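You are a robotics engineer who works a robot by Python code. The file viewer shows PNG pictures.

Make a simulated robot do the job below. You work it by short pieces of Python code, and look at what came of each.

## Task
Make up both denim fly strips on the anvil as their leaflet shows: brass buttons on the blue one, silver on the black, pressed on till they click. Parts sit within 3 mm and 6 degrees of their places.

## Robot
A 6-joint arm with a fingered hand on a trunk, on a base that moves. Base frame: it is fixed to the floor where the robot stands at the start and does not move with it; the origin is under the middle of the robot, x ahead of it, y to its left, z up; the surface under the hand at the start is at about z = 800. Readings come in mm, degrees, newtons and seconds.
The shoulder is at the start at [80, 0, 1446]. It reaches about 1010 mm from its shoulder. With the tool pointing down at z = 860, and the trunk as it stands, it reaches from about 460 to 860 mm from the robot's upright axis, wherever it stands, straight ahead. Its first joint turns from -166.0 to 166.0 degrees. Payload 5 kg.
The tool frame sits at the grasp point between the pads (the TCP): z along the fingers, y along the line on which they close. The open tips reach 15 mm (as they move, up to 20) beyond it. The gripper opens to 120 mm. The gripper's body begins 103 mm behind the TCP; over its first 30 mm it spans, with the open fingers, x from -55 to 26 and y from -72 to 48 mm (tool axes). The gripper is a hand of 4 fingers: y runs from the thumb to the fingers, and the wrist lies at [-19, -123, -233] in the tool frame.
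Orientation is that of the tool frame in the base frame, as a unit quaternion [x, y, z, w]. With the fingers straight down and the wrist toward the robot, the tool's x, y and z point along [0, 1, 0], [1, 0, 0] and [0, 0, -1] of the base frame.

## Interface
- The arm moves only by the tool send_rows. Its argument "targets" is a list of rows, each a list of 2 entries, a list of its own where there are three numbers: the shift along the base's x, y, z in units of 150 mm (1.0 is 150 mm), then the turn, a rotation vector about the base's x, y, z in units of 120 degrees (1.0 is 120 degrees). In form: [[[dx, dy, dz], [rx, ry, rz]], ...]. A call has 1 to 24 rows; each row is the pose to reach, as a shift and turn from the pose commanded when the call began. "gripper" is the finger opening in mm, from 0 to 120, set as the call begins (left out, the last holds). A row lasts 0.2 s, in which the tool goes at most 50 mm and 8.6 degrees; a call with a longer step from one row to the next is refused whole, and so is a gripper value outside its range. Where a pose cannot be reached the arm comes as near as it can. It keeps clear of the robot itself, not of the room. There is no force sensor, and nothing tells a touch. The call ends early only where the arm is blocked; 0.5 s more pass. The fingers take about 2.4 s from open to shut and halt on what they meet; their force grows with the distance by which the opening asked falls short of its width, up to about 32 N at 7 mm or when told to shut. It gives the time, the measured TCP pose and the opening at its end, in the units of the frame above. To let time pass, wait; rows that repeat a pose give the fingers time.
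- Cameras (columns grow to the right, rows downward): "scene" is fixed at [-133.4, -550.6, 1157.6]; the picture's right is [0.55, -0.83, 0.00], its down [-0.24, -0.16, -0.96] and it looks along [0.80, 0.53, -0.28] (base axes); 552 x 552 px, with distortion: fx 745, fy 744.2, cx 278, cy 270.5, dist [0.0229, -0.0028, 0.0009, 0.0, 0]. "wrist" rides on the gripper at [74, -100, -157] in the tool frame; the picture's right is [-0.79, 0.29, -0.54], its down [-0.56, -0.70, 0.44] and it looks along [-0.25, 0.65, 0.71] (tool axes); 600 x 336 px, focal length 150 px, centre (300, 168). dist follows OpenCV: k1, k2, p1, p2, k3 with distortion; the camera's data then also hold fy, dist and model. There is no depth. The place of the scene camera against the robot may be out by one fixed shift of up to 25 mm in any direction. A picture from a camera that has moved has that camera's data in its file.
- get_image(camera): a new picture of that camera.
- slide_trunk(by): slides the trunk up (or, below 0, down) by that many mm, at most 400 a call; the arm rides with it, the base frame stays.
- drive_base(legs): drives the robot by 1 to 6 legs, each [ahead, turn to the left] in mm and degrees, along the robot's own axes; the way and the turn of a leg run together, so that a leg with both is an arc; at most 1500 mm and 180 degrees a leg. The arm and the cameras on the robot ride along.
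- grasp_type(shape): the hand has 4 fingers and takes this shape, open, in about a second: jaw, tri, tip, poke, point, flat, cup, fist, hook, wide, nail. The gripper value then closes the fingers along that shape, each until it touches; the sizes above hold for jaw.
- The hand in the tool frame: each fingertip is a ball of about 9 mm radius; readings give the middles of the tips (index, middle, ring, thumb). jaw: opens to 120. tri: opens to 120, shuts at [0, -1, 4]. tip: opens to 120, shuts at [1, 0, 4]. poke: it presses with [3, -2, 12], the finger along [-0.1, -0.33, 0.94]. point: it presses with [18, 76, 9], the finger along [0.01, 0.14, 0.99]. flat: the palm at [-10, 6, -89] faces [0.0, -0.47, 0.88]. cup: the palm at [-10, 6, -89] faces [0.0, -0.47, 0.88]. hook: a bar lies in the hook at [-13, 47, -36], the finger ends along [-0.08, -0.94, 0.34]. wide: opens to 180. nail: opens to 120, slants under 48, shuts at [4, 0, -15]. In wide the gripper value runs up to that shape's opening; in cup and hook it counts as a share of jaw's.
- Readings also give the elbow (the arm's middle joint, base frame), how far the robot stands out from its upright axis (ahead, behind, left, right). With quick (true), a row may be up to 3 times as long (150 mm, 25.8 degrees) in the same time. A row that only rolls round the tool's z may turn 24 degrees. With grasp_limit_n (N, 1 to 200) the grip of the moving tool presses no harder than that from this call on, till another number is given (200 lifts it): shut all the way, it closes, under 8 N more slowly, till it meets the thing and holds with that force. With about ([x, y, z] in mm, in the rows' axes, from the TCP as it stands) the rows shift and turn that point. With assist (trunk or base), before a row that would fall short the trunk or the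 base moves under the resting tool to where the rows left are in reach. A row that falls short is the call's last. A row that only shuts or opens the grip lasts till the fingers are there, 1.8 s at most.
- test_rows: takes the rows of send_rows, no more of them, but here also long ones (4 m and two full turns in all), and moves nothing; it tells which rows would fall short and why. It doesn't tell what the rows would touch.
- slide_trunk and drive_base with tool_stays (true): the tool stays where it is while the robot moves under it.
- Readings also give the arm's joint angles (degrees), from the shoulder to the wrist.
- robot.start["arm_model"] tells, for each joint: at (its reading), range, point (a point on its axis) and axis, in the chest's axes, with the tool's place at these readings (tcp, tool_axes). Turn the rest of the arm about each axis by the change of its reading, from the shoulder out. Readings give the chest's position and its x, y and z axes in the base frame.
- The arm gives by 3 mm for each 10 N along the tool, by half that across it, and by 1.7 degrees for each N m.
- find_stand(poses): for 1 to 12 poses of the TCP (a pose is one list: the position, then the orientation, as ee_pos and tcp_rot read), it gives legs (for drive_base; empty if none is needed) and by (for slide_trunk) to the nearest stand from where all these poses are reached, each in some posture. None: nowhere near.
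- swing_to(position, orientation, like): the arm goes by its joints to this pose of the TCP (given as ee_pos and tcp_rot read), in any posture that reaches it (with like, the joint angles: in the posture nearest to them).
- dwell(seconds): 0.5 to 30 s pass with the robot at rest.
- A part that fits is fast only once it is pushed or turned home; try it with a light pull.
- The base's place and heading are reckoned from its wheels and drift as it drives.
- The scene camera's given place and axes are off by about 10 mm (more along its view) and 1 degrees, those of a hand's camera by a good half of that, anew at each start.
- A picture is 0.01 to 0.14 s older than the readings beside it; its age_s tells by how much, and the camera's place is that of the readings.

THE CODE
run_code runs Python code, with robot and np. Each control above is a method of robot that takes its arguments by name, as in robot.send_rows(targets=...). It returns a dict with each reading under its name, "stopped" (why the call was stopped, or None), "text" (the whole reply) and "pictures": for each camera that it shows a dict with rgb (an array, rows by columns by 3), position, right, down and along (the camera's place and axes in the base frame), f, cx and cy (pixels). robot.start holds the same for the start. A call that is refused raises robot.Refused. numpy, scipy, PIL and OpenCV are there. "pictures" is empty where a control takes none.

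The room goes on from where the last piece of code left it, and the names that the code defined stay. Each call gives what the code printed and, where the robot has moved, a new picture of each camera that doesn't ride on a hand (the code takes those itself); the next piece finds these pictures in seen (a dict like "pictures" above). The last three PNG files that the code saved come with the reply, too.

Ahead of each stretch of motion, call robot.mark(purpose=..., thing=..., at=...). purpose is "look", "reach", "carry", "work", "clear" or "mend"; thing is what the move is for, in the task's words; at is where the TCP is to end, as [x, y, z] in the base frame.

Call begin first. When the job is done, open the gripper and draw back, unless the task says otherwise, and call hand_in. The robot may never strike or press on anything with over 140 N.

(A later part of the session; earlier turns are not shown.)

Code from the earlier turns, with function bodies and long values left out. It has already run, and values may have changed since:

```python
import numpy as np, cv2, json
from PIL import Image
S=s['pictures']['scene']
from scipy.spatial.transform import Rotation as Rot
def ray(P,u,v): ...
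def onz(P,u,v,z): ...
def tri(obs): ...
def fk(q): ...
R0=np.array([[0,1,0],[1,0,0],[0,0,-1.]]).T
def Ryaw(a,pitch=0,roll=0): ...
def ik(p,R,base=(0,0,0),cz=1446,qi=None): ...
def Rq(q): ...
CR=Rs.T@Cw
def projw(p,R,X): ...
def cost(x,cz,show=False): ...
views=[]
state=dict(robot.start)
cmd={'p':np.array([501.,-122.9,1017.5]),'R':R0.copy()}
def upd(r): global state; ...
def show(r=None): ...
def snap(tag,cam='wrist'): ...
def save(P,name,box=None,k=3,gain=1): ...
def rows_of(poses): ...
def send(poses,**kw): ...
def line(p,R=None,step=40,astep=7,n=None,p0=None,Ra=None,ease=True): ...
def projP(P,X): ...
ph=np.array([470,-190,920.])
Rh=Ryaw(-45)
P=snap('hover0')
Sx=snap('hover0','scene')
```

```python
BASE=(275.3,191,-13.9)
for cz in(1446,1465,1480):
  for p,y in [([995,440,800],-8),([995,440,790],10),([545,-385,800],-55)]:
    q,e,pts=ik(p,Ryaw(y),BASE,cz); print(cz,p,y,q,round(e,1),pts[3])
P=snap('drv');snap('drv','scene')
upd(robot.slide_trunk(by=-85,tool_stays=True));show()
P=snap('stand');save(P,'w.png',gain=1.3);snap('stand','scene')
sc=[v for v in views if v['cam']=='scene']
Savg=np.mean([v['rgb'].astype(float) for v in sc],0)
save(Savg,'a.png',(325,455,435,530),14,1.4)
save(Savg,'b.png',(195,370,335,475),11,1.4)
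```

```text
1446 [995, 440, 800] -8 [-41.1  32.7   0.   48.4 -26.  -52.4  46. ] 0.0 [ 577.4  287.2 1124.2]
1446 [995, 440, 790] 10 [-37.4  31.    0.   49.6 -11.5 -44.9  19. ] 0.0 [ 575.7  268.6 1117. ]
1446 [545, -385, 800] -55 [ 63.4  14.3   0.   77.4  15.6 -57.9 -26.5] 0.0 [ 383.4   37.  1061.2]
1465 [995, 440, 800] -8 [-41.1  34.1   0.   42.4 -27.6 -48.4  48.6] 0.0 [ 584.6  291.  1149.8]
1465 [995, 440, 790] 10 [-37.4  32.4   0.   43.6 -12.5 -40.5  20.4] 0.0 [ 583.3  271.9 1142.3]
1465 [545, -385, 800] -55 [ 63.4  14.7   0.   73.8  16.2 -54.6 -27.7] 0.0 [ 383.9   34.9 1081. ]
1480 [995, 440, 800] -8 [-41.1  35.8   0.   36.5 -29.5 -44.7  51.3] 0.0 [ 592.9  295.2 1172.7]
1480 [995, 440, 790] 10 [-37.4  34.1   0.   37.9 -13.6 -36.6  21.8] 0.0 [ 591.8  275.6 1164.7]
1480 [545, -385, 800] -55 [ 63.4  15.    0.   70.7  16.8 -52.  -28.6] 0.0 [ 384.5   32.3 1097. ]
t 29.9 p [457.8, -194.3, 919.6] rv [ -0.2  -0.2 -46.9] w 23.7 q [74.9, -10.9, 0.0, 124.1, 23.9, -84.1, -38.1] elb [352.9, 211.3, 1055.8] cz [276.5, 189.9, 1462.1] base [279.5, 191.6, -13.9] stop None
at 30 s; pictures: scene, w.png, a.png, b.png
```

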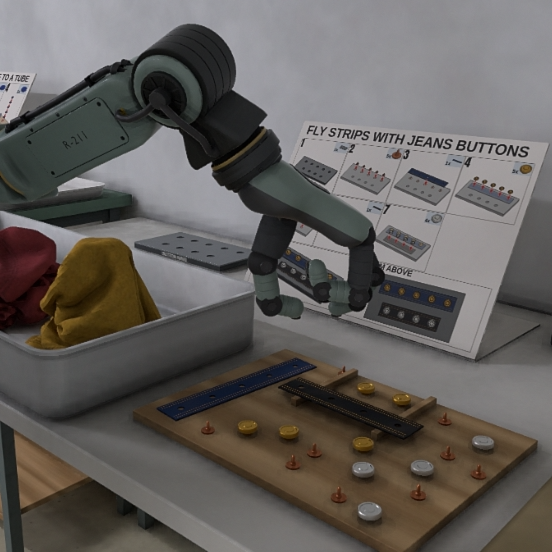

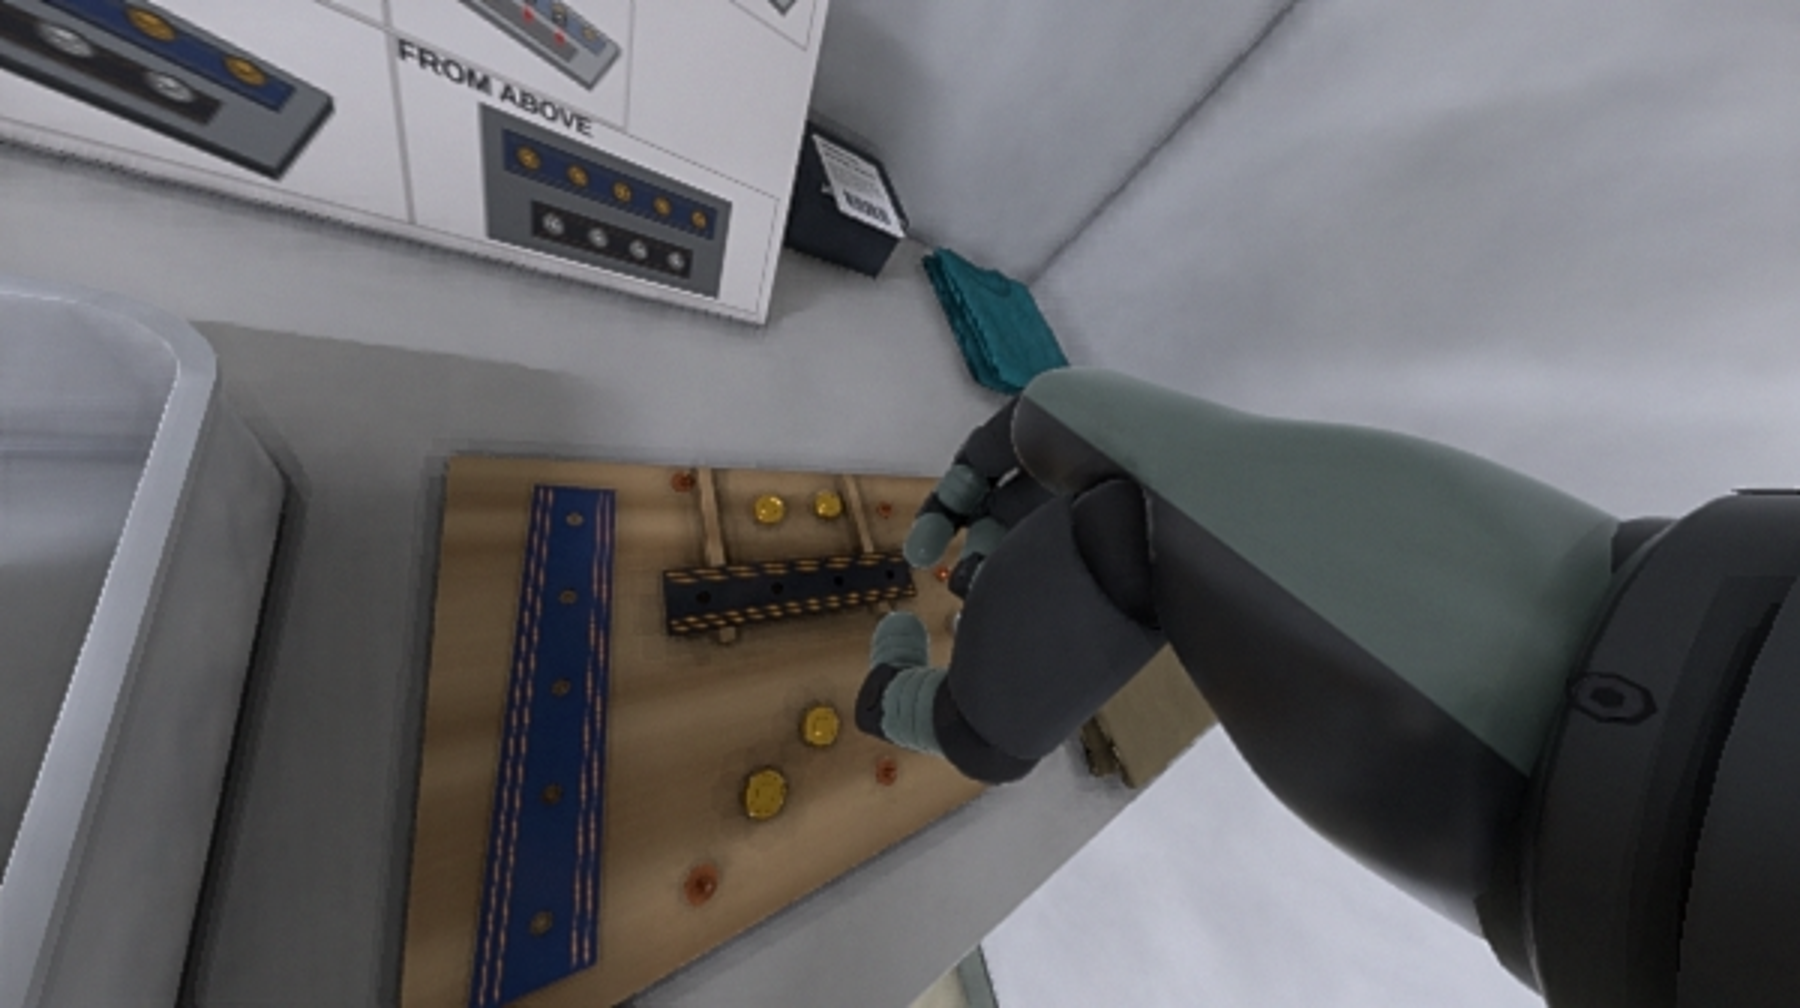

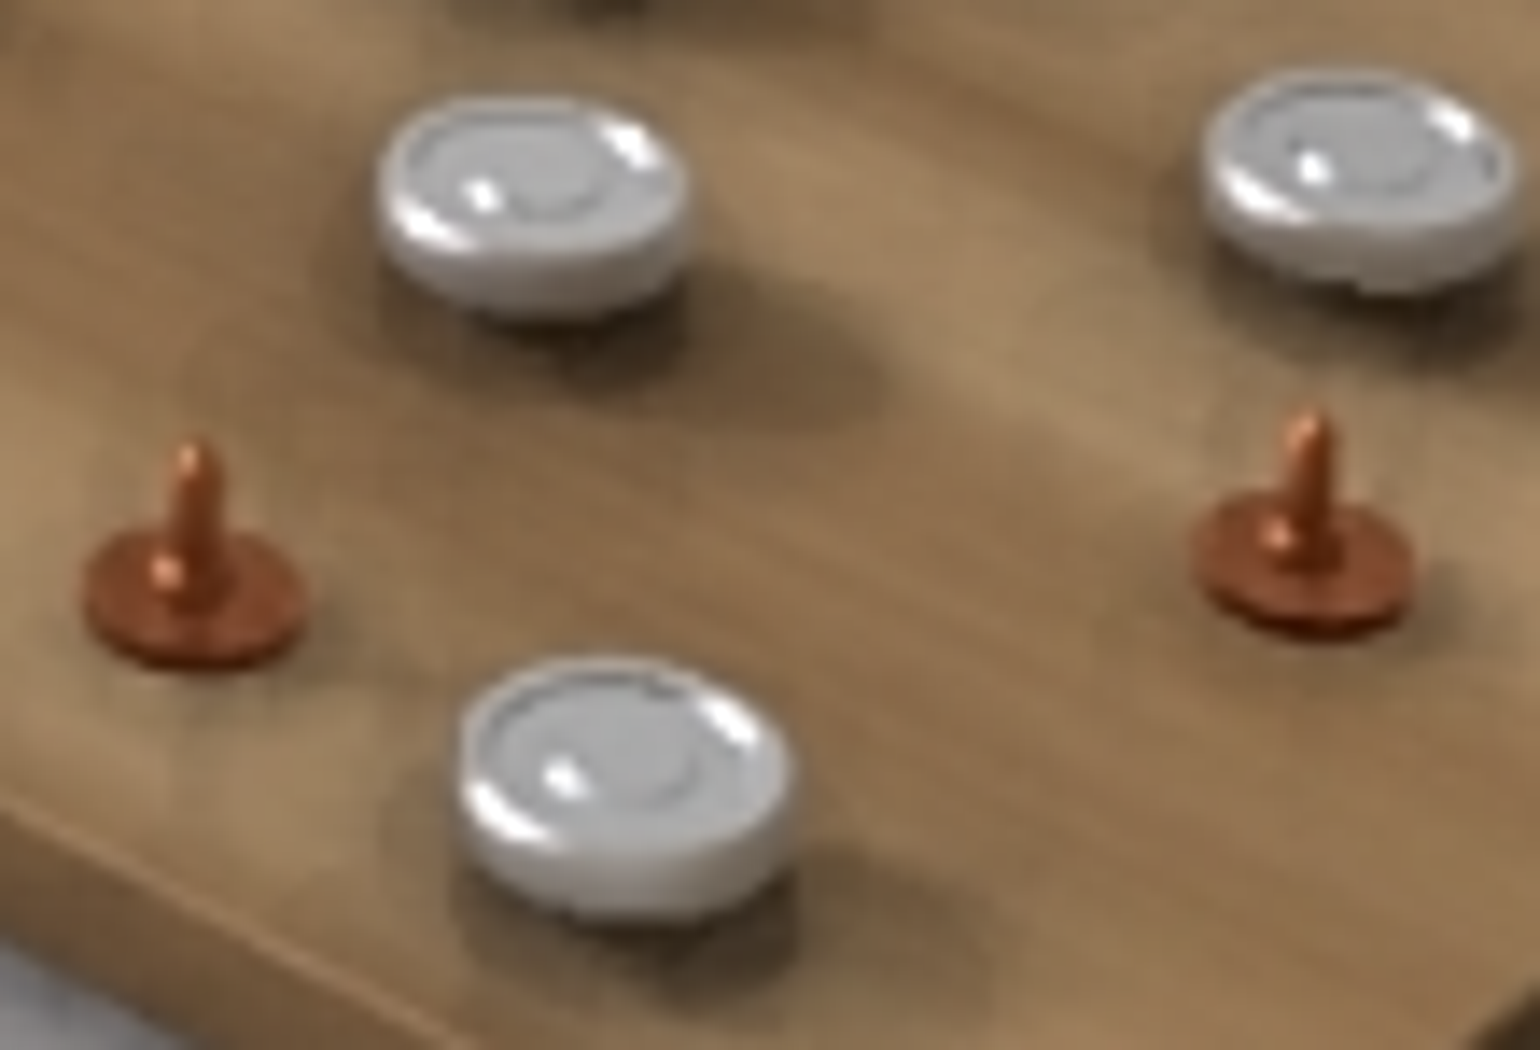

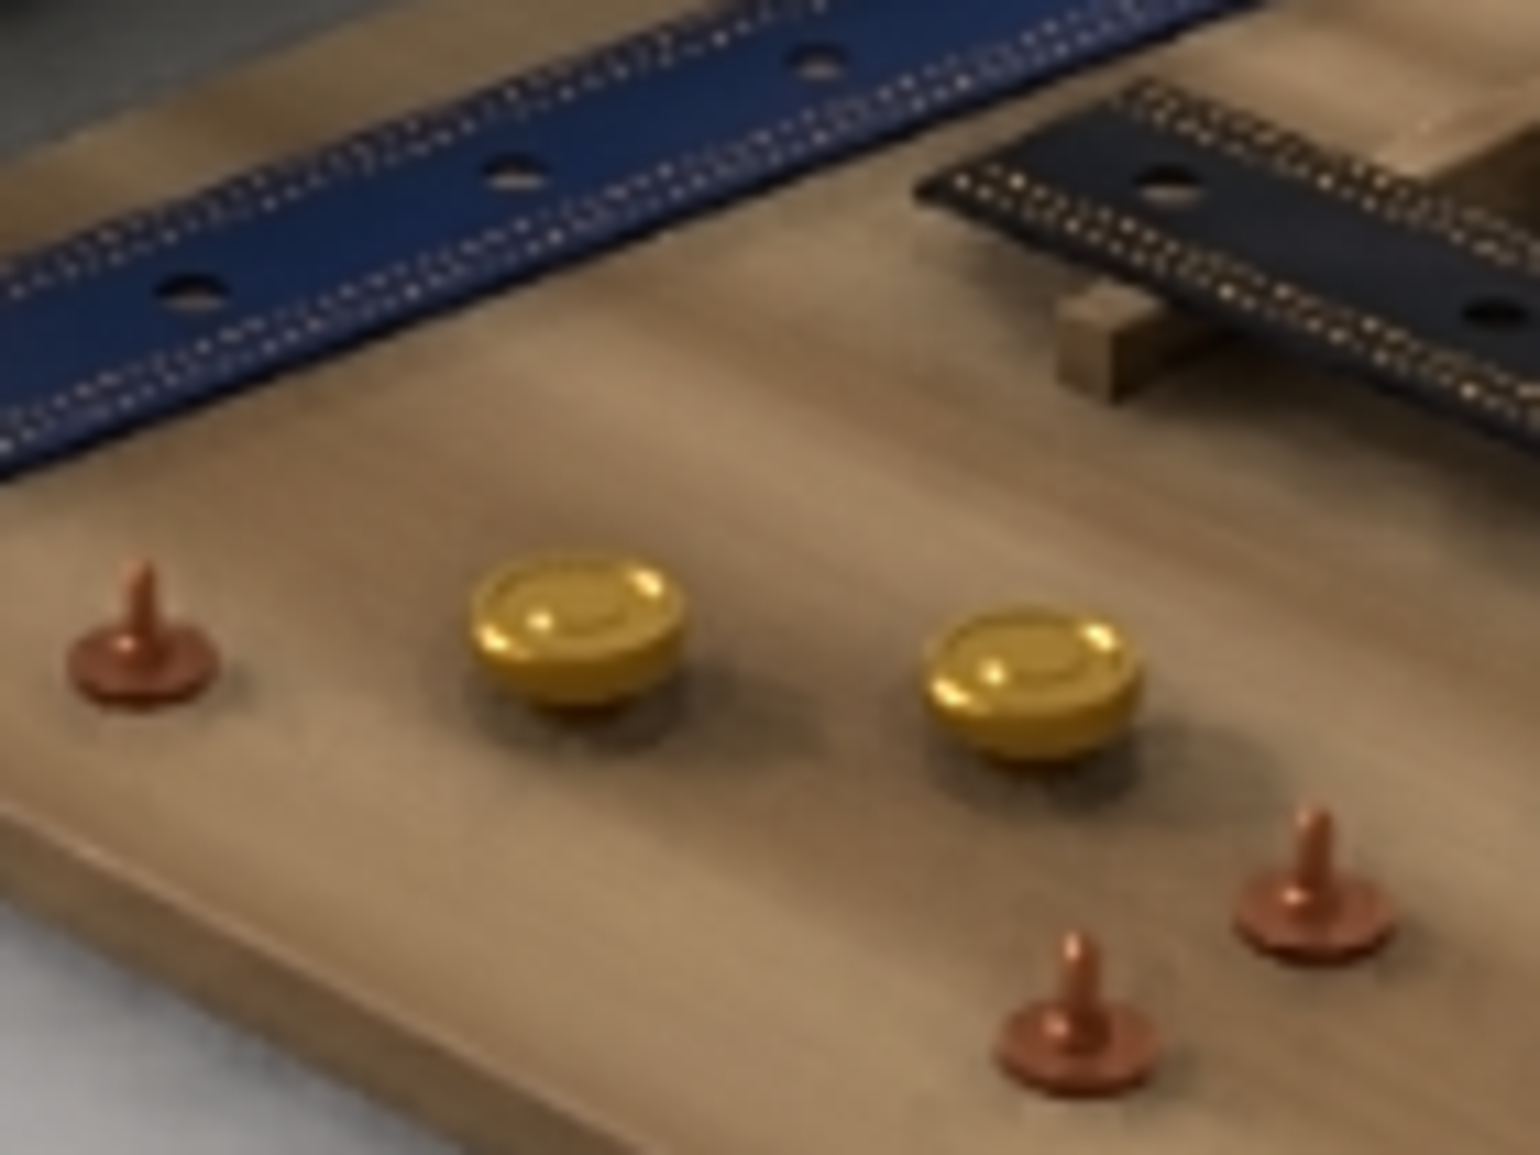

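```python
cmd['p']=np.array([457.8,-194.3,919.4]);cmd['R']=Ryaw(-46.9)
lib=r'''
import numpy as np,cv2
from scipy.spatial.transform import Rotation as Rot
from scipy.optimize import least_squares,minimize
from scipy.ndimage import gaussian_filter,map_coordinates
class Cam:
    def __init__(s,C,R,f,cx,cy,fy=None,dist=None): s.C=np.array(C,float);s.R=R;s.f=f;s.fy=fy or f;s.cx=cx;s.cy=cy;s.dist=dist
    def proj(s,X):
        X=np.asarray(X,float);x=(X-s.C)@s.R;a=x[...,0]/x[...,2];b=x[...,1]/x[...,2]
        if s.dist is not None:
            k1,k2,p1,p2,k3=s.dist;r=a*a+b*b;g=1+k1*r+k2*r*r
            a,b=a*g+2*p1*a*b+p2*(r+2*a*a),b*g+p1*(r+2*b*b)+2*p2*a*b
        return np.stack([s.cx+s.f*a,s.cy+s.fy*b],-1)
    def ray(s,uv):
        uv=np.asarray(uv,float);a0=(uv[...,0]-s.cx)/s.f;b0=(uv[...,1]-s.cy)/s.fy;a,b=a0,b0
        if s.dist is not None:
            k1,k2,p1,p2,k3=s.dist
            for _ in range(4):
                r=a*a+b*b;g=1+k1*r+k2*r*r
                a,b=(a0-2*p1*a*b-p2*(r+2*a*a))/g,(b0-p1*(r+2*b*b)-2*p2*a*b)/g
        d=np.stack([a,b,np.ones_like(a)],-1)@s.R.T;return d/np.linalg.norm(d,axis=-1,keepdims=True)
    def onz(s,uv,z):
        d=s.ray(uv);return s.C+d*((z-s.C[2])/d[...,2])[...,None]
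    def onplane(s,uv,p,n):
        d=s.ray(uv);return s.C+d*(((p-s.C)@n)/(d@n))[...,None]
    def depth(s,X): return (np.asarray(X,float)-s.C)@s.R[:,2]
TH=np.linspace(0,2*np.pi,40,endpoint=False)
def rings(prof): return np.concatenate([np.c_[r*np.cos(TH),r*np.sin(TH),np.full(40,z)] for r,z in prof])
SS=8
def rend(cam,X,shape,box,Rm=None):
    u0,v0,u1,v1=box;im=np.zeros(((v1-v0)*SS,(u1-u0)*SS),np.uint8)
    for prof in shape:
        Q=rings(prof)
        if Rm is not None: Q=Q@Rm.T
        uv=(cam.proj(Q+X)-[u0,v0]+.5)*SS-.5
        h=cv2.convexHull(np.round(uv*16).astype(np.int32));cv2.fillConvexPoly(im,h,255,8,4)
    return im/255.
def fitshape(cam,F,X,shape,mask=None,search=3,pad=3,blur=.6,Rm=None,ret=False):
    allp=np.concatenate([rings(p) for p in shape]);uv=cam.proj(allp+X)
    u0,v0=np.floor(uv.min(0)-pad-search).astype(int);u1,v1=np.ceil(uv.max(0)+pad+search+1).astype(int)
    if u1-u0>120 or v1-v0>120 or cam.depth(X)<20: return None
    A=gaussian_filter(rend(cam,X,shape,(u0,v0,u1,v1),Rm),SS*np.hypot(blur,.29))
    Wt=(cv2.distanceTransform((A<.4).astype(np.uint8),cv2.DIST_L2,3)<pad*SS)*1.
    Wt=gaussian_filter(Wt,SS*.5)
    vv,uu=np.mgrid[v0:v1,u0:u1];ok=(uu>=0)&(vv>=0)&(uu<F.shape[1])&(vv<F.shape[0])
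    uu=uu[ok];vv=vv[ok]
    if mask is not None: k=mask[vv,uu];uu=uu[k];vv=vv[k]
    if len(uu)<15: return None
    f=F[vv,uu];tot=A.sum()/SS/SS
    def sc(d,full=False):
        c=[(vv-v0-d[1]+.5)*SS-.5,(uu-u0-d[0]+.5)*SS-.5]
        a=map_coordinates(A,c,order=1);w=map_coordinates(Wt,c,order=1)+1e-9
        am=a-np.average(a,weights=w);fm=f-np.average(f,weights=w)
        n=(w*am*fm).sum()/np.sqrt((w*am*am).sum()*(w*fm*fm).sum()+1e-12)
        return (n,a.sum()/tot) if full else -n
    g=np.arange(-search,search+.1,1.);d0=min(((a,b) for a in g for b in g),key=sc)
    r=minimize(sc,d0,method='Nelder-Mead',options=dict(xatol=.01,fatol=1e-5,initial_simplex=np.array(d0)+np.array([[0,0],[.5,0],[0,.5]])))
    n,vis=sc(r.x,True)
    return cam.proj(X)+r.x,n,vis
def feat(rgb,kind):
    r,g,b=[rgb[...,i].astype(float) for i in range(3)];s=r+g+b+40
    if kind=='tack': return (r-g-.6*(g-b))/s
    if kind=='brass': return (g-b-.6*(r-g))/s
    if kind=='silver': return -(r-b)/s
    if kind=='bhole': return -(r+g+b)*0+(r-b)/s
    if kind=='dark': return -s/300
    if kind=='bright': return s/300
SH={'tack':[[(6.5,0),(6.5,1.5)],[(2.5,1.5),(2.5,3.3)],[(1.5,3),(1.5,9.5),(.7,11)]],
    'brass':[[(4.5,0),(4.5,5)],[(8.5,5),(9.5,6),(9.5,9),(8.7,10)]],
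    'bhole':[[(3.3,-.01),(3.3,.01)]],'pocket':[[(7.3,-.01),(7.3,.01)]]}
SH['silver']=SH['brass']
'''
exec(lib)
WV=[v for v in views if v['cam']=='wrist']
CP0=np.array([73.6,-99.7,-157.2]);CR0=Rot.from_matrix([Rq(v['st']['tcp_rot']).T@np.array([v['right'],v['down'],v['along']]).T for v in WV]).mean().as_matrix()
def toolmeas(v):
    R1=Rq(v['st']['tcp_rot']);R2=Rot.from_matrix(np.array([v['right'],v['down'],v['along']]).T).as_matrix()@CR0.T
    R=Rot.from_matrix([R1,R2]).mean().as_matrix();p=(np.array(v['st']['ee_pos'])+v['position']-R@CP0)/2
    return p,R
for v in WV:
    R_=Rq(v['st']['tcp_rot']);C=np.array([v['right'],v['down'],v['along']]).T
    print(v['tag'],v['f'],R_.T@(v['position']-v['st']['ee_pos']),np.round(Rot.from_matrix(R_.T@C@CR0.T).as_rotvec(degrees=True),2).tolist())
VW={v['tag']:v for v in WV}
# hand-read pixels (3x pictures)
man={'S':{'T1':(625,1291),'T2':(944,1359),'T3':(880,1395),'T4':(1016,1494),'T5':(1255,1487),'T6':(1435,1425),'T7':(1343,1367),'T8':(1335,1265),'G1':(743,1280),'G2':(867,1295),'G3':(1089,1332),'G4':(1098,1164),'G5':(1205,1197),'V1':(1090,1408),'V2':(1266,1403),'V3':(1448,1328),'V4':(1108,1533),'B1':(542,1225),'B2':(637,1190),'B3':(725,1158),'B4':(808,1128),'B5':(885,1099),'K1':(903,1161),'K2':(992,1196),'K3':(1088,1234),'K4':(1192,1276),'Ltr':(1648,430),'Lbr':(1426,1078),'Ltl':(915,366),
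 'A1':(541.5,711),'A2':(583.5,722),'A3':(627,733),'A4':(673.5,745),'A5':(720,757),'A6':(496.5,732),'A7':(539,743),'A8':(585,755),'A9':(631.5,768)},
'start':{'T1':(647,876),'T2':(821,886),'T3':(796,942),'T5':(941,946),'T6':(987,858),'T7':(958,822),'T9':(835,612),'G1':(720,856),'G2':(785,847),'G3':(881,846),'G4':(868,666),'V1':(888,927),'V2':(945,885),'V3':(988,785),'B1':(582,803),'B2':(644,736),'B3':(693,681),'B4':(734,636),'B5':(769,597),'Ltr':(1160,348),'Lbr':(953,548),'Ltl':(838,3),'Lbl':(657,293),
 'A1':(517,55),'A2':(551,85),'A3':(584,114),'A4':(615,142),'A5':(646,169),'A6':(483,68),'A7':(520,101),'A8':(555,132),'A9':(589,162)},
'up':{'T1':(626,857),'T2':(770,867),'T3':(749,912),'T4':(802,970),'T5':(874,918),'T7':(894,817),'T9':(793,640),'G1':(686,842),'G2':(740,836),'G4':(819,684),'V1':(826,901),'V2':(879,868),'B1':(576,800),'B2':(626,746),'B4':(704,661),'B5':(735,627),'Lbr':(906,576),'Ltl':(793,127),'Lbl':(642,358),
 'A1':(521,146),'A2':(551,171),'A3':(580,196),'A4':(608,220),'A5':(636,244),'A6':(492,163),'A7':(524,190),'A8':(556,216),'A9':(586,241)},
'back':{'T1':(712,631),'T2':(824,728),'T3':(786,748),'T5':(894,844),'T6':(978,820),'T7':(968,775),'G1':(761,654),'G2':(808,684),'V2':(922,809),'V3':(1019,773),'V4':(822,878),'B1':(693,558),'B2':(749,536),'B3':(802,517),'B4':(853,497),'Lbl':(953,85)},
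'hover0':{'T1':(714,900),'T3':(898,791),'T8':(901,523),'T9':(703,494),'G1':(778,808),'G2':(835,741),'G4':(787,521),'G5':(844,517),'B1':(558,935),'B2':(571,805),'B3':(582,697),'B4':(591,607),'B5':(598,530),'K1':(721,610),'K2':(794,603),'K3':(853,596),'K4':(904,590),'Lbr':(784,336)},
'stand':{'T1':(701,885),'T3':(886,772),'T8':(885,510),'T9':(683,482),'G1':(765,793),'G2':(820,725),'G4':(768,509),'G5':(827,504),'B1':(541,923),'B2':(552,794),'B3':(561,688),'B4':(569,597),'B5':(575,519),'K1':(704,597),'K2':(778,589),'K3':(838,581),'K4':(889,575),'Lbr':(764,324)}}
# observations: obs[tag][name]=(u,v,sigma,dz) ; pixel centres at integers
obs={t:{n:((u+.5)/3-.5,(v+.5)/3-.5,.6,{'T':1.5,'G':7.5,'V':7.5}.get(n[0],0)) for n,(u,v) in d.items()} for t,d in man.items()}
LM={}
for n in sorted({n for d in man.values() for n in d}):
    o=[((S if t=='S' else VW[t]),*obs[t][n][:2]) for t in man if n in man[t]]
    LM[n]=tri(o)[0] if len(o)>1 else onz(*o[0],795)
PRE={'start','up','back','hover0'}
cal=dict(mount=np.zeros(6),f=150.5,pp=np.zeros(2),scene=np.zeros(6),pre=np.zeros(3),dv={},sf=np.zeros(3),k1=0.)
RS0=Rot.from_matrix(np.array([S['right'],S['down'],S['along']]).T).as_matrix()
def rv(a): return Rot.from_rotvec(np.radians(a)).as_matrix()
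def scam(c=None):
    c=c or cal;return Cam(S['position']+c['scene'][:3],rv(c['scene'][3:])@RS0,745*(1+c['sf'][0]),278-.5+c['sf'][1],270.5-.5+c['sf'][2],744.2*(1+c['sf'][0]),S['dist'])
def toolpose(tag,c=None):
    c=c or cal;v=VW[tag]
    if 'tm' not in v: v['tm']=toolmeas(v)
    p,R=v['tm'];d=c['dv'].get(tag,np.zeros(6));p=p+d[:3];R=rv(d[3:])@R
    if tag in PRE:
        Z=rv([0,0,c['pre'][2]]);o=np.array([280,190,0]);p=Z@(p-o)+o+[c['pre'][0],c['pre'][1],0];R=Z@R
    return p,R
def wcam_at(p,R,c=None):
    c=c or cal;return Cam(p+R@(CP0+c['mount'][:3]),R@rv(c['mount'][3:])@CR0,c['f'],299.5+c['pp'][0],167.5+c['pp'][1])
def getcam(tag,c=None): return scam(c) if tag=='S' else wcam_at(*toolpose(tag,c),c)
def BA(verbose=True):
    tags=[t for t in obs if t!='S'];names=[n for n in LM if sum(n in obs[t] for t in obs)>=1]
    def pack(): return np.r_[cal['mount'],cal['f'],cal['pp'],cal['scene'],cal['pre'],cal['sf'],np.concatenate([cal['dv'].get(t,np.zeros(6)) for t in tags]),np.concatenate([LM[n] for n in names])]
    def unpack(x):
        c=dict(mount=x[:6],f=x[6],pp=x[7:9],scene=x[9:15],pre=x[15:18],sf=x[18:21],dv={t:x[21+6*i:27+6*i] for i,t in enumerate(tags)})
        return c,x[21+6*len(tags):].reshape(-1,3)
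    idx={n:i for i,n in enumerate(names)};O={t:(np.array([idx[n] for n in obs[t]]),np.array(list(obs[t].values()))) for t in obs}
    L0=np.array([LM[n] for n in names])
    grp=[[idx[n] for n in names if n[0] in g] for g in('TGV','B','K','A')]
    def res(x):
        c,L=unpack(x);r=[]
        for t,(i,o) in O.items():
            X=L[i].copy();X[:,2]+=o[:,3];e=((getcam(t,c).proj(X)-o[:,:2])/o[:,2:3]).ravel();r.append(e/(1+(e/2.5)**2)**.25)
        r+=[c['mount']/[4,4,4,.6,.6,.6],[(c['f']-150.5)/1],c['pp']/1.,c['scene']/[20,20,20,1,1,1],c['pre']/[15,15,2],c['sf']/[.005,2,2]]
        r+=[c['dv'][t]/[.6,.6,.6,.12,.12,.12] for t in tags]
        for g in grp: r.append((L[g,2]-L[g,2].mean())/.15)
        r.append((L-L0).ravel()/200)
        return np.concatenate(r)
    s=least_squares(res,pack(),x_scale='jac',max_nfev=30);c,L=unpack(s.x);cal.update(c)
    for n in names: LM[n]=L[idx[n]]
    if verbose:
        sd=np.sqrt(np.diag(np.linalg.inv(s.jac.T@s.jac)))
        with np.printoptions(precision=2):
            print({k:v for k,v in cal.items() if k!='dv'},'sd mount',sd[:7])
            for t,(i,o) in O.items():
                X=L[i].copy();X[:,2]+=o[:,3];e=getcam(t).proj(X)-o[:,:2];print(t,len(i),'rms',round(float(np.sqrt((e**2).mean())),2),cal['dv'].get(t,''),[(names[i[k]],e[k].round(1).tolist()) for k in np.where(np.abs(e).max(1)>3*o[:,2])[0]])
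BA()
for n in LM: print(n,LM[n],end='; ')
```

```text
start 150.5 [  72.1  -99.2 -158.4] [-0.02, 0.04, -0.07]
up 150.5 [  72.8  -98.6 -156.5] [0.08, 0.1, -0.1]
back 150.5 [  74.4  -99.9 -157.5] [-0.08, -0.09, 0.05]
hover0 150.5 [  73.4  -98.7 -158.2] [0.02, -0.04, -0.09]
drv 150.5 [  74.2  -96.9 -159.4] [0.04, -0.03, 0.1]
stand 150.5 [  74.1  -97.2 -159.4] [-0.04, 0.01, 0.11]
{'mount': array([-1.39,  2.32,  0.88, -0.68,  0.31,  0.48]), 'f': np.float64(150.24866289219005), 'pp': array([0.18, 0.09]), 'scene': array([-1.15,  5.04, 16.31, -0.68, -0.72,  0.61]), 'pre': array([ 1.61,  2.09, -0.32]), 'sf': array([-0.  , -0.18,  0.06]), 'k1': 0.0} sd mount [1.72 1.78 2.15 0.22 0.19 0.35 0.7 ]
S 38 rms 0.14  []
start 32 rms 0.2 [ 0.03  0.12  0.37  0.04 -0.01 -0.01] []
up 28 rms 0.16 [ 0.02  0.18 -0.19  0.01  0.01 -0.03] []
back 16 rms 0.15 [ 0.03 -0.19 -0.04 -0.02 -0.01  0.01] []
hover0 18 rms 0.15 [-0.08 -0.11 -0.14 -0.01  0.    0.02] []
stand 18 rms 0.14 [ 0.   -0.01 -0.02 -0.01 -0.01 -0.  ] []
A1 [969.3 431.8 815.4]; A2 [964.  390.2 815.4]; A3 [958.5 348.5 815.4]; A4 [953.3 306.8 815.3]; A5 [947.7 265.2 815.4]; A6 [910.4 418.5 815.3]; A7 [904.4 376.4 815.4]; A8 [899.5 334.6 815.3]; A9 [894.  293.  815.3]; B1 [404.4 -64.4 812.1]; B2 [445.6 -73.9 812.1]; B3 [486.4 -83.3 812. ]; B4 [527.4 -92.9 812. ]; B5 [ 568.5 -102.   812. ]; G1 [ 404.7 -151.7  810.2]; G2 [ 420.3 -190.5  810.2]; G3 [ 441.5 -261.   810.2]; G4 [ 555.2 -205.   810.2]; G5 [ 552.3 -249.5  810.2]; K1 [ 507.5 -149.3  821.4]; K2 [ 500.8 -190.9  821.4]; K3 [ 495.  -232.2  821.4]; K4 [ 488.8 -274.   821.4]; Lbl [794.2 149.  808.6]; Lbr [ 735.8 -266.4  805.5]; Ltl [ 944.7  127.7 1065.2]; Ltr [ 882.6 -288.7 1066.6]; T1 [ 384.7 -117.4  810.2]; T2 [ 408.9 -227.   810.2]; T3 [ 379.2 -222.1  810.2]; T4 [ 357.8 -282.2  810.2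]; T5 [ 401.5 -335.6  810.2]; T6 [ 463.6 -366.4  810.2]; T7 [ 478.4 -331.4  810.2]; T8 [ 542.  -303.4  810.2]; T9 [ 584.9 -160.2  810.2]; V1 [ 401.4 -282.3  810.2]; V2 [ 435.1 -324.1  810.2]; V3 [ 512.6 -352.9  810.2]; V4 [ 348.  -316.   810.2];
at 30 s; pictures: none, as the robot has not moved
```

```python
def polymask(polys,k=3):
    m=np.ones((336,600),np.uint8)
    for p in polys: cv2.fillPoly(m,[np.round((np.array(p)+.5)/k-.5).astype(np.int32)],0)
    return m>0
body=[(1800,480),(1600,505),(1400,420),(1200,395),(1090,358),(1030,370),(955,435),(925,485),(895,540),(905,572),(940,572),(943,660),(932,650),(930,612),(900,602),(868,625),(848,700),(858,742),(930,762),(990,792),(1040,775),(1170,655),(1280,820),(1470,935),(1530,1008),(1800,1008)]
jawb=[(1800,480),(1600,505),(1400,420),(1200,395),(1090,358),(1030,370),(940,430),(895,480),(910,515),(960,545),(900,660),(840,712),(800,790),(805,832),(850,835),(930,795),(1170,655),(1280,820),(1470,935),(1530,1008),(1800,1008)]
MN=polymask([body]);MJ=polymask([jawb])
MNW=polymask([body,[(868,625),(885,545),(945,545),(945,660)]])
KIND={'T':'tack','G':'brass','V':'silver','B':'bhole','K':'bhole','A':'pocket'}
FK={'T':'tack','G':'brass','V':'silver','B':'bhole','K':'dark','A':'dark'}
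def measure(rgb,cam,names,mask=None,search=2,thr=.8,minvis=.9,verbose=False):
    Fs={};o={}
    for n in names:
        k=n[0]
        if k not in KIND: continue
        uv=cam.proj(LM[n])
        if cam.depth(LM[n])<30 or not(4<uv[0]<rgb.shape[1]-4 and 4<uv[1]<rgb.shape[0]-4): continue
        if FK[k] not in Fs: Fs[FK[k]]=feat(rgb,FK[k])
        r=fitshape(cam,Fs[FK[k]],LM[n],SH[KIND[k]],mask,search,pad=2 if k in 'BK' else 3)
        if r is None: continue
        if verbose: print(n,(r[0]-uv).round(2).tolist(),round(r[1],2),round(r[2],2),end='; ')
        if r[1]>thr and r[2]>minvis and np.abs(r[0]-uv).max()<search+1: o[n]=(*r[0],.15 if k in 'TGV' else .2,0)
    return o
for t in list(obs):
    rgb=Savg if t=='S' else VW[t]['rgb'];print('\n',t)
    o=measure(rgb,getcam(t),[n for n in obs[t] if n[0] in 'TGVA' and not(n=='T9' and t!='start') or (n[0]=='B' and t!='S')],None if t=='S' else (MJ if t in('start','up','back') else MN),verbose=True)
    for n in obs[t]:
        if n not in o: obs[t][n]=(*obs[t][n][:2],.35,obs[t][n][3])
    obs[t].update(o)
BA()
for n in LM: print(n,LM[n],end='; ')
def rect(rgb,cam,z,x0,x1,y0,y1,k=4):
    xs=np.arange(x1,x0,-1/k);ys=np.arange(y1,y0,-1/k);Y,X=np.meshgrid(ys,xs)
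    uv=cam.proj(np.stack([X,Y,np.full_like(X,z)],-1)).astype(np.float32)
    return cv2.remap(np.clip(rgb,0,255).astype(np.uint8),uv[...,0],uv[...,1],cv2.INTER_CUBIC)
save(rect(Savg,scam(),811,310,630,-410,-10),'a.png',k=1,gain=1.3)
```

```text
S
T1 [-0.25, -0.4] 0.96 1.0; T2 [-0.29, -0.3] 0.94 1.0; T3 [-0.04, -0.64] 0.96 1.0; T4 [0.04, -0.95] 0.96 1.0; T5 [-0.29, -0.38] 0.94 1.0; T6 [-0.01, -0.6] 0.96 1.0; T7 [0.17, -0.6] 0.96 1.0; T8 [-0.41, -0.42] 0.94 1.0; G1 [-0.5, -0.01] 0.93 1.0; G2 [-0.38, -0.12] 0.94 1.0; G3 [-0.12, -0.4] 0.94 1.0; G4 [-0.41, -0.01] 0.93 1.0; G5 [-0.58, -0.04] 0.89 1.0; V1 [-0.52, -1.12] 0.9 1.0; V2 [-0.12, -1.13] 0.9 1.0; V3 [0.01, -0.73] 0.9 1.0; V4 [-0.21, -0.76] 0.94 1.0; A1 [-0.24, -0.06] 0.93 1.0; A2 [-0.33, -0.08] 0.95 1.0; A3 [-0.42, -0.13] 0.96 1.0; A4 [-0.12, -0.06] 0.95 1.0; A5 [-0.22, 0.04] 0.94 1.0; A6 [-0.11, -0.06] 0.97 1.0; A7 [-0.18, -0.08] 0.92 1.0; A8 [-0.33, -0.06] 0.91 1.0; A9 [-0.22, -0.08] 0.92 1.0; 
 start
T1 [-0.04, -0.29] 0.98 1.0; T2 [-0.14, -0.16] 0.97 1.0; T3 [-0.02, -0.45] 0.96 1.0; T5 [-0.22, 0.09] 0.98 1.0; T6 [0.1, -0.12] 0.96 1.0; T7 [-0.01, -0.17] 0.97 1.0; T9 [-0.12, 0.18] 0.95 1.0; G1 [0.23, -0.21] 0.95 1.0; G2 [-0.02, -0.25] 0.95 1.0; G3 [-0.29, -0.54] 0.96 1.0; G4 [-0.15, 0.02] 0.95 1.0; V1 [-0.1, -0.18] 0.97 1.0; V2 [0.16, -0.19] 0.97 1.0; V3 [-0.1, -0.14] 0.97 1.0; B1 [0.02, -0.4] 0.98 1.0; B2 [-0.25, -0.23] 0.98 1.0; B3 [-0.22, -0.28] 0.96 1.0; B4 [-0.27, -0.19] 0.91 1.0; B5 [-0.02, 0.01] 0.91 1.0; A1 [-0.24, 0.04] 0.94 1.0; A2 [-0.21, 0.06] 0.95 1.0; A3 [-0.19, 0.13] 0.92 1.0; A4 [-0.32, 0.06] 0.94 1.0; A5 [-0.31, -0.01] 0.94 1.0; A6 [0.14, 0.17] 0.94 1.0; A7 [0.14, 0.01] 0.94 1.0; A8 [-0.22, -0.07] 0.95 1.0; A9 [-0.29, -0.06] 0.93 1.0; 
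 up
T1 [0.01, 0.0] 0.98 1.0; T2 [-0.02, -0.14] 0.96 1.0; T3 [0.3, -0.34] 0.98 1.0; T4 [0.23, -0.41] 0.97 1.0; T5 [0.02, 0.23] 0.97 1.0; T7 [0.33, 0.05] 0.97 0.61; G1 [0.15, 0.09] 0.96 1.0; G2 [-0.14, -0.02] 0.94 1.0; G4 [0.02, 0.26] 0.96 1.0; V1 [0.14, -0.15] 0.96 1.0; V2 [0.39, -0.13] 0.97 1.0; B1 [0.13, -0.27] 0.97 1.0; B2 [0.0, -0.2] 0.9 1.0; B4 [-0.11, -0.21] 0.94 1.0; B5 [0.06, 0.03] 0.72 1.0; A1 [-0.11, -0.16] 0.95 1.0; A2 [0.04, 0.0] 0.94 1.0; A3 [-0.2, -0.06] 0.92 1.0; A4 [-0.16, -0.06] 0.94 1.0; A5 [0.08, 0.04] 0.94 1.0; A6 [0.18, -0.06] 0.95 1.0; A7 [-0.06, -0.22] 0.95 1.0; A8 [0.07, -0.01] 0.94 1.0; A9 [-0.16, -0.21] 0.94 1.0; 
 back
T1 [-0.37, -0.11] 0.97 1.0; T2 [-0.27, -0.16] 0.95 0.96; T3 [0.01, -0.17] 0.95 1.0; T5 [-0.34, -0.01] 0.98 1.0; T6 [-0.02, -0.28] 0.97 1.0; T7 [-0.24, -0.7] 0.98 0.3; G1 [0.09, 0.01] 0.96 1.0; G2 [-0.22, -0.47] 0.96 1.0; V2 [0.21, 0.07] 0.98 0.82; V3 [-0.01, 0.02] 0.96 1.0; V4 [0.21, -0.19] 0.92 1.0; B1 [-0.0, -0.22] 0.94 1.0; B2 [-0.22, -0.33] 0.94 1.0; B3 [-0.09, -0.29] 0.94 1.0; B4 [-0.06, -0.36] 0.93 1.0; 
 hover0
T1 [0.15, -0.02] 0.98 1.0; T3 [0.16, -0.3] 0.95 1.0; T8 [-0.25, -0.29] 0.96 0.76; G1 [-0.02, -0.11] 0.94 1.0; G2 [0.09, -0.24] 0.93 1.0; G4 [-0.03, -0.11] 0.94 1.0; G5 [0.13, 0.28] 0.92 1.0; B1 [0.07, -0.24] 0.99 1.0; B2 [-0.05, 0.04] 0.99 1.0; B3 [-0.29, -0.11] 0.98 1.0; B4 [-0.36, -0.07] 0.98 1.0; B5 [-0.16, -0.05] 0.98 1.0; 
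 stand
T1 [0.04, 0.1] 0.96 1.0; T3 [-0.04, -0.41] 0.96 1.0; T8 [0.02, -0.08] 0.95 1.0; G1 [-0.14, 0.12] 0.95 1.0; G2 [-0.38, 0.12] 0.95 1.0; G4 [0.11, 0.01] 0.94 1.0; G5 [0.37, 0.59] 0.9 1.0; B1 [-0.11, -0.15] 0.99 1.0; B2 [-0.26, -0.03] 0.98 1.0; B3 [-0.27, -0.13] 0.99 1.0; B4 [-0.4, -0.21] 0.98 1.0; B5 [-0.13, -0.22] 0.97 1.0; {'mount': array([-1.48,  2.33,  1.17, -0.63,  0.42,  0.57]), 'f': np.float64(150.33325254110585), 'pp': array([-0.21,  0.06]), 'scene': array([-2.04,  5.01, 15.97, -0.58, -0.69,  0.5 ]), 'pre': array([ 1.54,  2.2 , -0.34]), 'sf': array([0.  , 0.1 , 0.03]), 'k1': 0.0} sd mount [1.25 1.18 1.91 0.16 0.13 0.28 0.49]
S 38 rms 0.1  []
start 32 rms 0.13 [-0.03 -0.04  0.68  0.05 -0.02  0.03] []
up 28 rms 0.11 [ 0.12  0.33 -0.43  0.02  0.    0.01] []
back 16 rms 0.12 [ 0.04 -0.12  0.1  -0.02 -0.04  0.03] []
hover0 18 rms 0.11 [-0.13 -0.17 -0.25  0.03 -0.02 -0.06] []
stand 18 rms 0.11 [-0.   -0.01 -0.11 -0.02  0.04 -0.  ] []
A1 [970.  431.2 816. ]; A2 [964.2 389.1 816. ]; A3 [958.3 347.5 816. ]; A4 [953.3 305.8 816. ]; A5 [947.3 263.9 816. ]; A6 [911.3 417.4 816. ]; A7 [905.5 375.7 816. ]; A8 [899.8 333.8 816. ]; A9 [894.3 292.5 816. ]; B1 [404.6 -64.2 812. ]; B2 [445.6 -73.6 812. ]; B3 [486.5 -83.1 812. ]; B4 [527.5 -92.6 812. ]; B5 [ 568.4 -102.3  812. ]; G1 [ 404.5 -151.5  810.4]; G2 [ 420.  -190.1  810.4]; G3 [ 441.6 -260.6  810.3]; G4 [ 554.3 -205.1  810.5]; G5 [ 550.4 -249.6  810.6]; K1 [ 507.2 -149.5  821.3]; K2 [ 500.3 -191.1  821.4]; K3 [ 494.5 -232.3  821.3]; K4 [ 488.1 -274.2  821.3]; Lbl [796.1 148.9 806.7]; Lbr [ 734.7 -267.   805.5]; Ltl [ 945.1  126.2 1065.2]; Ltr [ 881.5 -289.9 1065.9]; T1 [ 384.6 -117.1  810.6]; T2 [ 408.6 -226.6  810.5]; T3 [ 379.3 -221.8  810.6]; T4 [ 358.2 -281.7  810.5]; T5 [ 400.7 -335.3  810.4]; T6 [ 463.1 -366.3  810.4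]; T7 [ 478.1 -331.4  810.5]; T8 [ 541.1 -303.2  810.5]; T9 [ 583.8 -160.5  810.5]; V1 [ 401.3 -281.6  810.7]; V2 [ 435.  -323.8  810.7]; V3 [ 512.1 -352.9  810.5]; V4 [ 347.9 -315.5  810.5];
at 30 s; pictures: a.png
```

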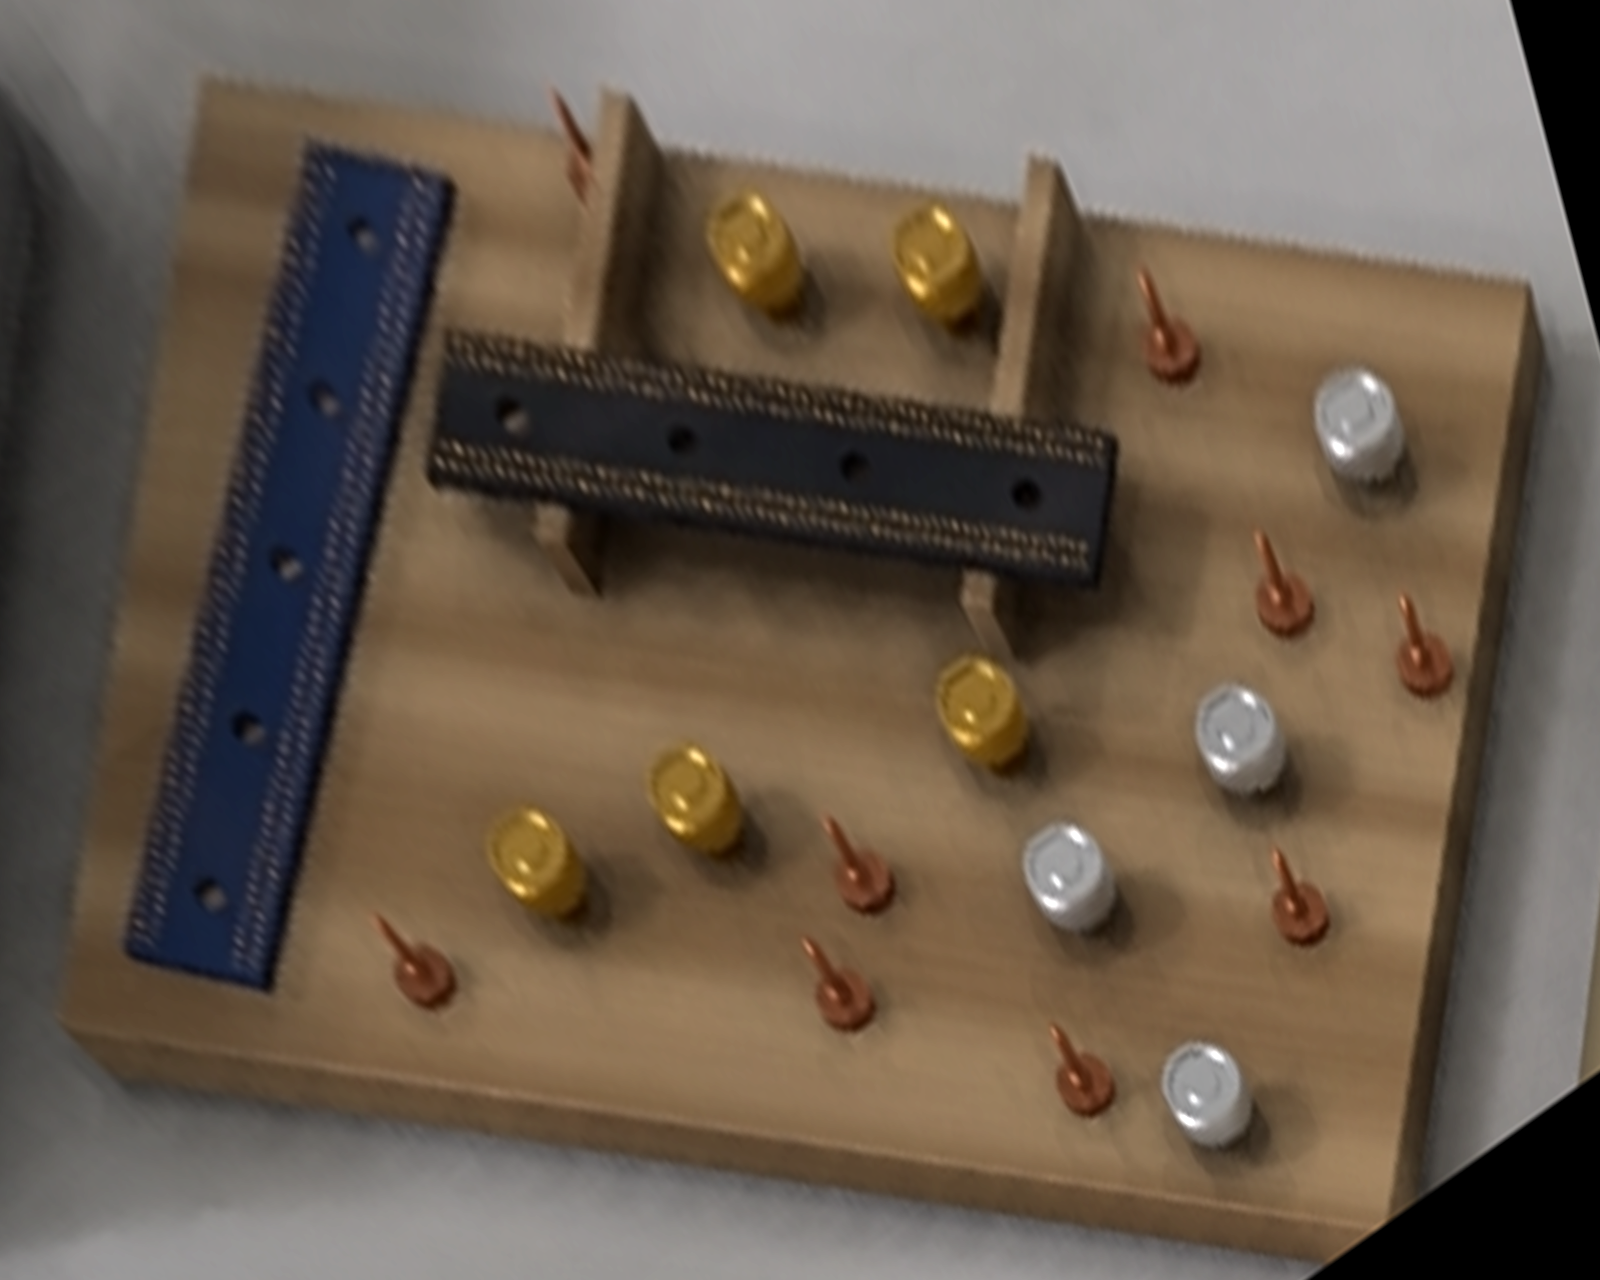

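```python
SV={v['tag']:v for v in views if v['cam']=='scene'}
def overlay(rgb,cam,items,box,k,name,gain=1.4):
    im=np.clip(rgb[box[1]:box[3],box[0]:box[2]].astype(float)*gain,0,255).astype(np.uint8)
    im=np.ascontiguousarray(np.array(Image.fromarray(im).resize((im.shape[1]*k,im.shape[0]*k),Image.BICUBIC)))
    for X,col in items:
        uv=(cam.proj(np.atleast_2d(X))-box[:2]+.5)*k-.5
        if len(uv)==1: cv2.drawMarker(im,tuple(np.round(uv[0]).astype(int).tolist()),col,cv2.MARKER_CROSS,9,1)
        else: cv2.polylines(im,[np.round(uv*16).astype(np.int32)],True,col,1,cv2.LINE_AA,4)
    if name: Image.fromarray(im).save(name)
    return im
def circ(X,r,z=0): return rings([(r,z)])+X
def ball(cam,X,r):
    d=X-cam.C;d/=np.linalg.norm(d);a=np.cross(d,[0,0,1]);a/=np.linalg.norm(a);b=np.cross(d,a)
    return X+r*(np.outer(np.cos(TH),a)+np.outer(np.sin(TH),b))
p,R=toolpose('stand');tips=np.array(state['fingertips'])[[0,3]]@R.T+p
it=lambda c:[(ball(c,t,9),(255,0,0)) for t in tips]+[(t,(255,255,0)) for t in tips]
overlay(SV['stand']['rgb'],scam(),it(scam()),(250,270,380,330),13,'a.png')
overlay(VW['stand']['rgb'],getcam('stand'),it(getcam('stand')),(275,150,335,255),12,'b.png',1.8)
for t in('hover0','stand'):
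    p,R=toolpose(t);print(t,p,Rot.from_matrix(R@R0.T).as_rotvec(degrees=True))
p,R=toolpose('hover0')
for uv in [(612,1106),(560,1104),(797,1088),(848,1090),(445,1095),(445,1040)]:
    X=scam().onplane((np.array(uv)+.5)/6-.5+[200,130],p+R@[3.8,0,0],R[:,0]);print(uv,R.T@(X-p))
# rails
for uv in [(603,90),(630,97),(541,528),(568,535),(1030,156),(1057,162),(963,594),(992,600)]:
    X=np.array([630-uv[1]/4,-10-uv[0]/4,811]);print('rail top',scam().onz(scam().proj(X),819.6),end=' ')
```

```text
hover0 [ 469.6 -189.7  920.3] [  0.1   0.1 -45.3]
stand [ 458.8 -195.1  920.6] [ -0.2  -0.2 -47. ]
(612, 1106) [  3.8 -15.1  -4.4]
(560, 1104) [  3.8 -23.9  -5.2]
(797, 1088) [ 3.8 16.5 -6.1]
(848, 1090) [ 3.8 25.4 -5.3]
(445, 1095) [  3.8 -43.3  -7.7]
(445, 1040) [  3.8 -43.5 -17.3]
rail top [ 589.9 -169.9  819.6] rail top [ 588.2 -176.5  819.6] rail top [ 483.  -154.7  819.6] rail top [ 481.3 -161.3  819.6] rail top [ 573.8 -274.1  819.6] rail top [ 572.3 -280.7  819.6] rail top [ 466.9 -257.7  819.6] rail top [ 465.4 -264.8  819.6]
at 30 s; pictures: a.png, b.png
```

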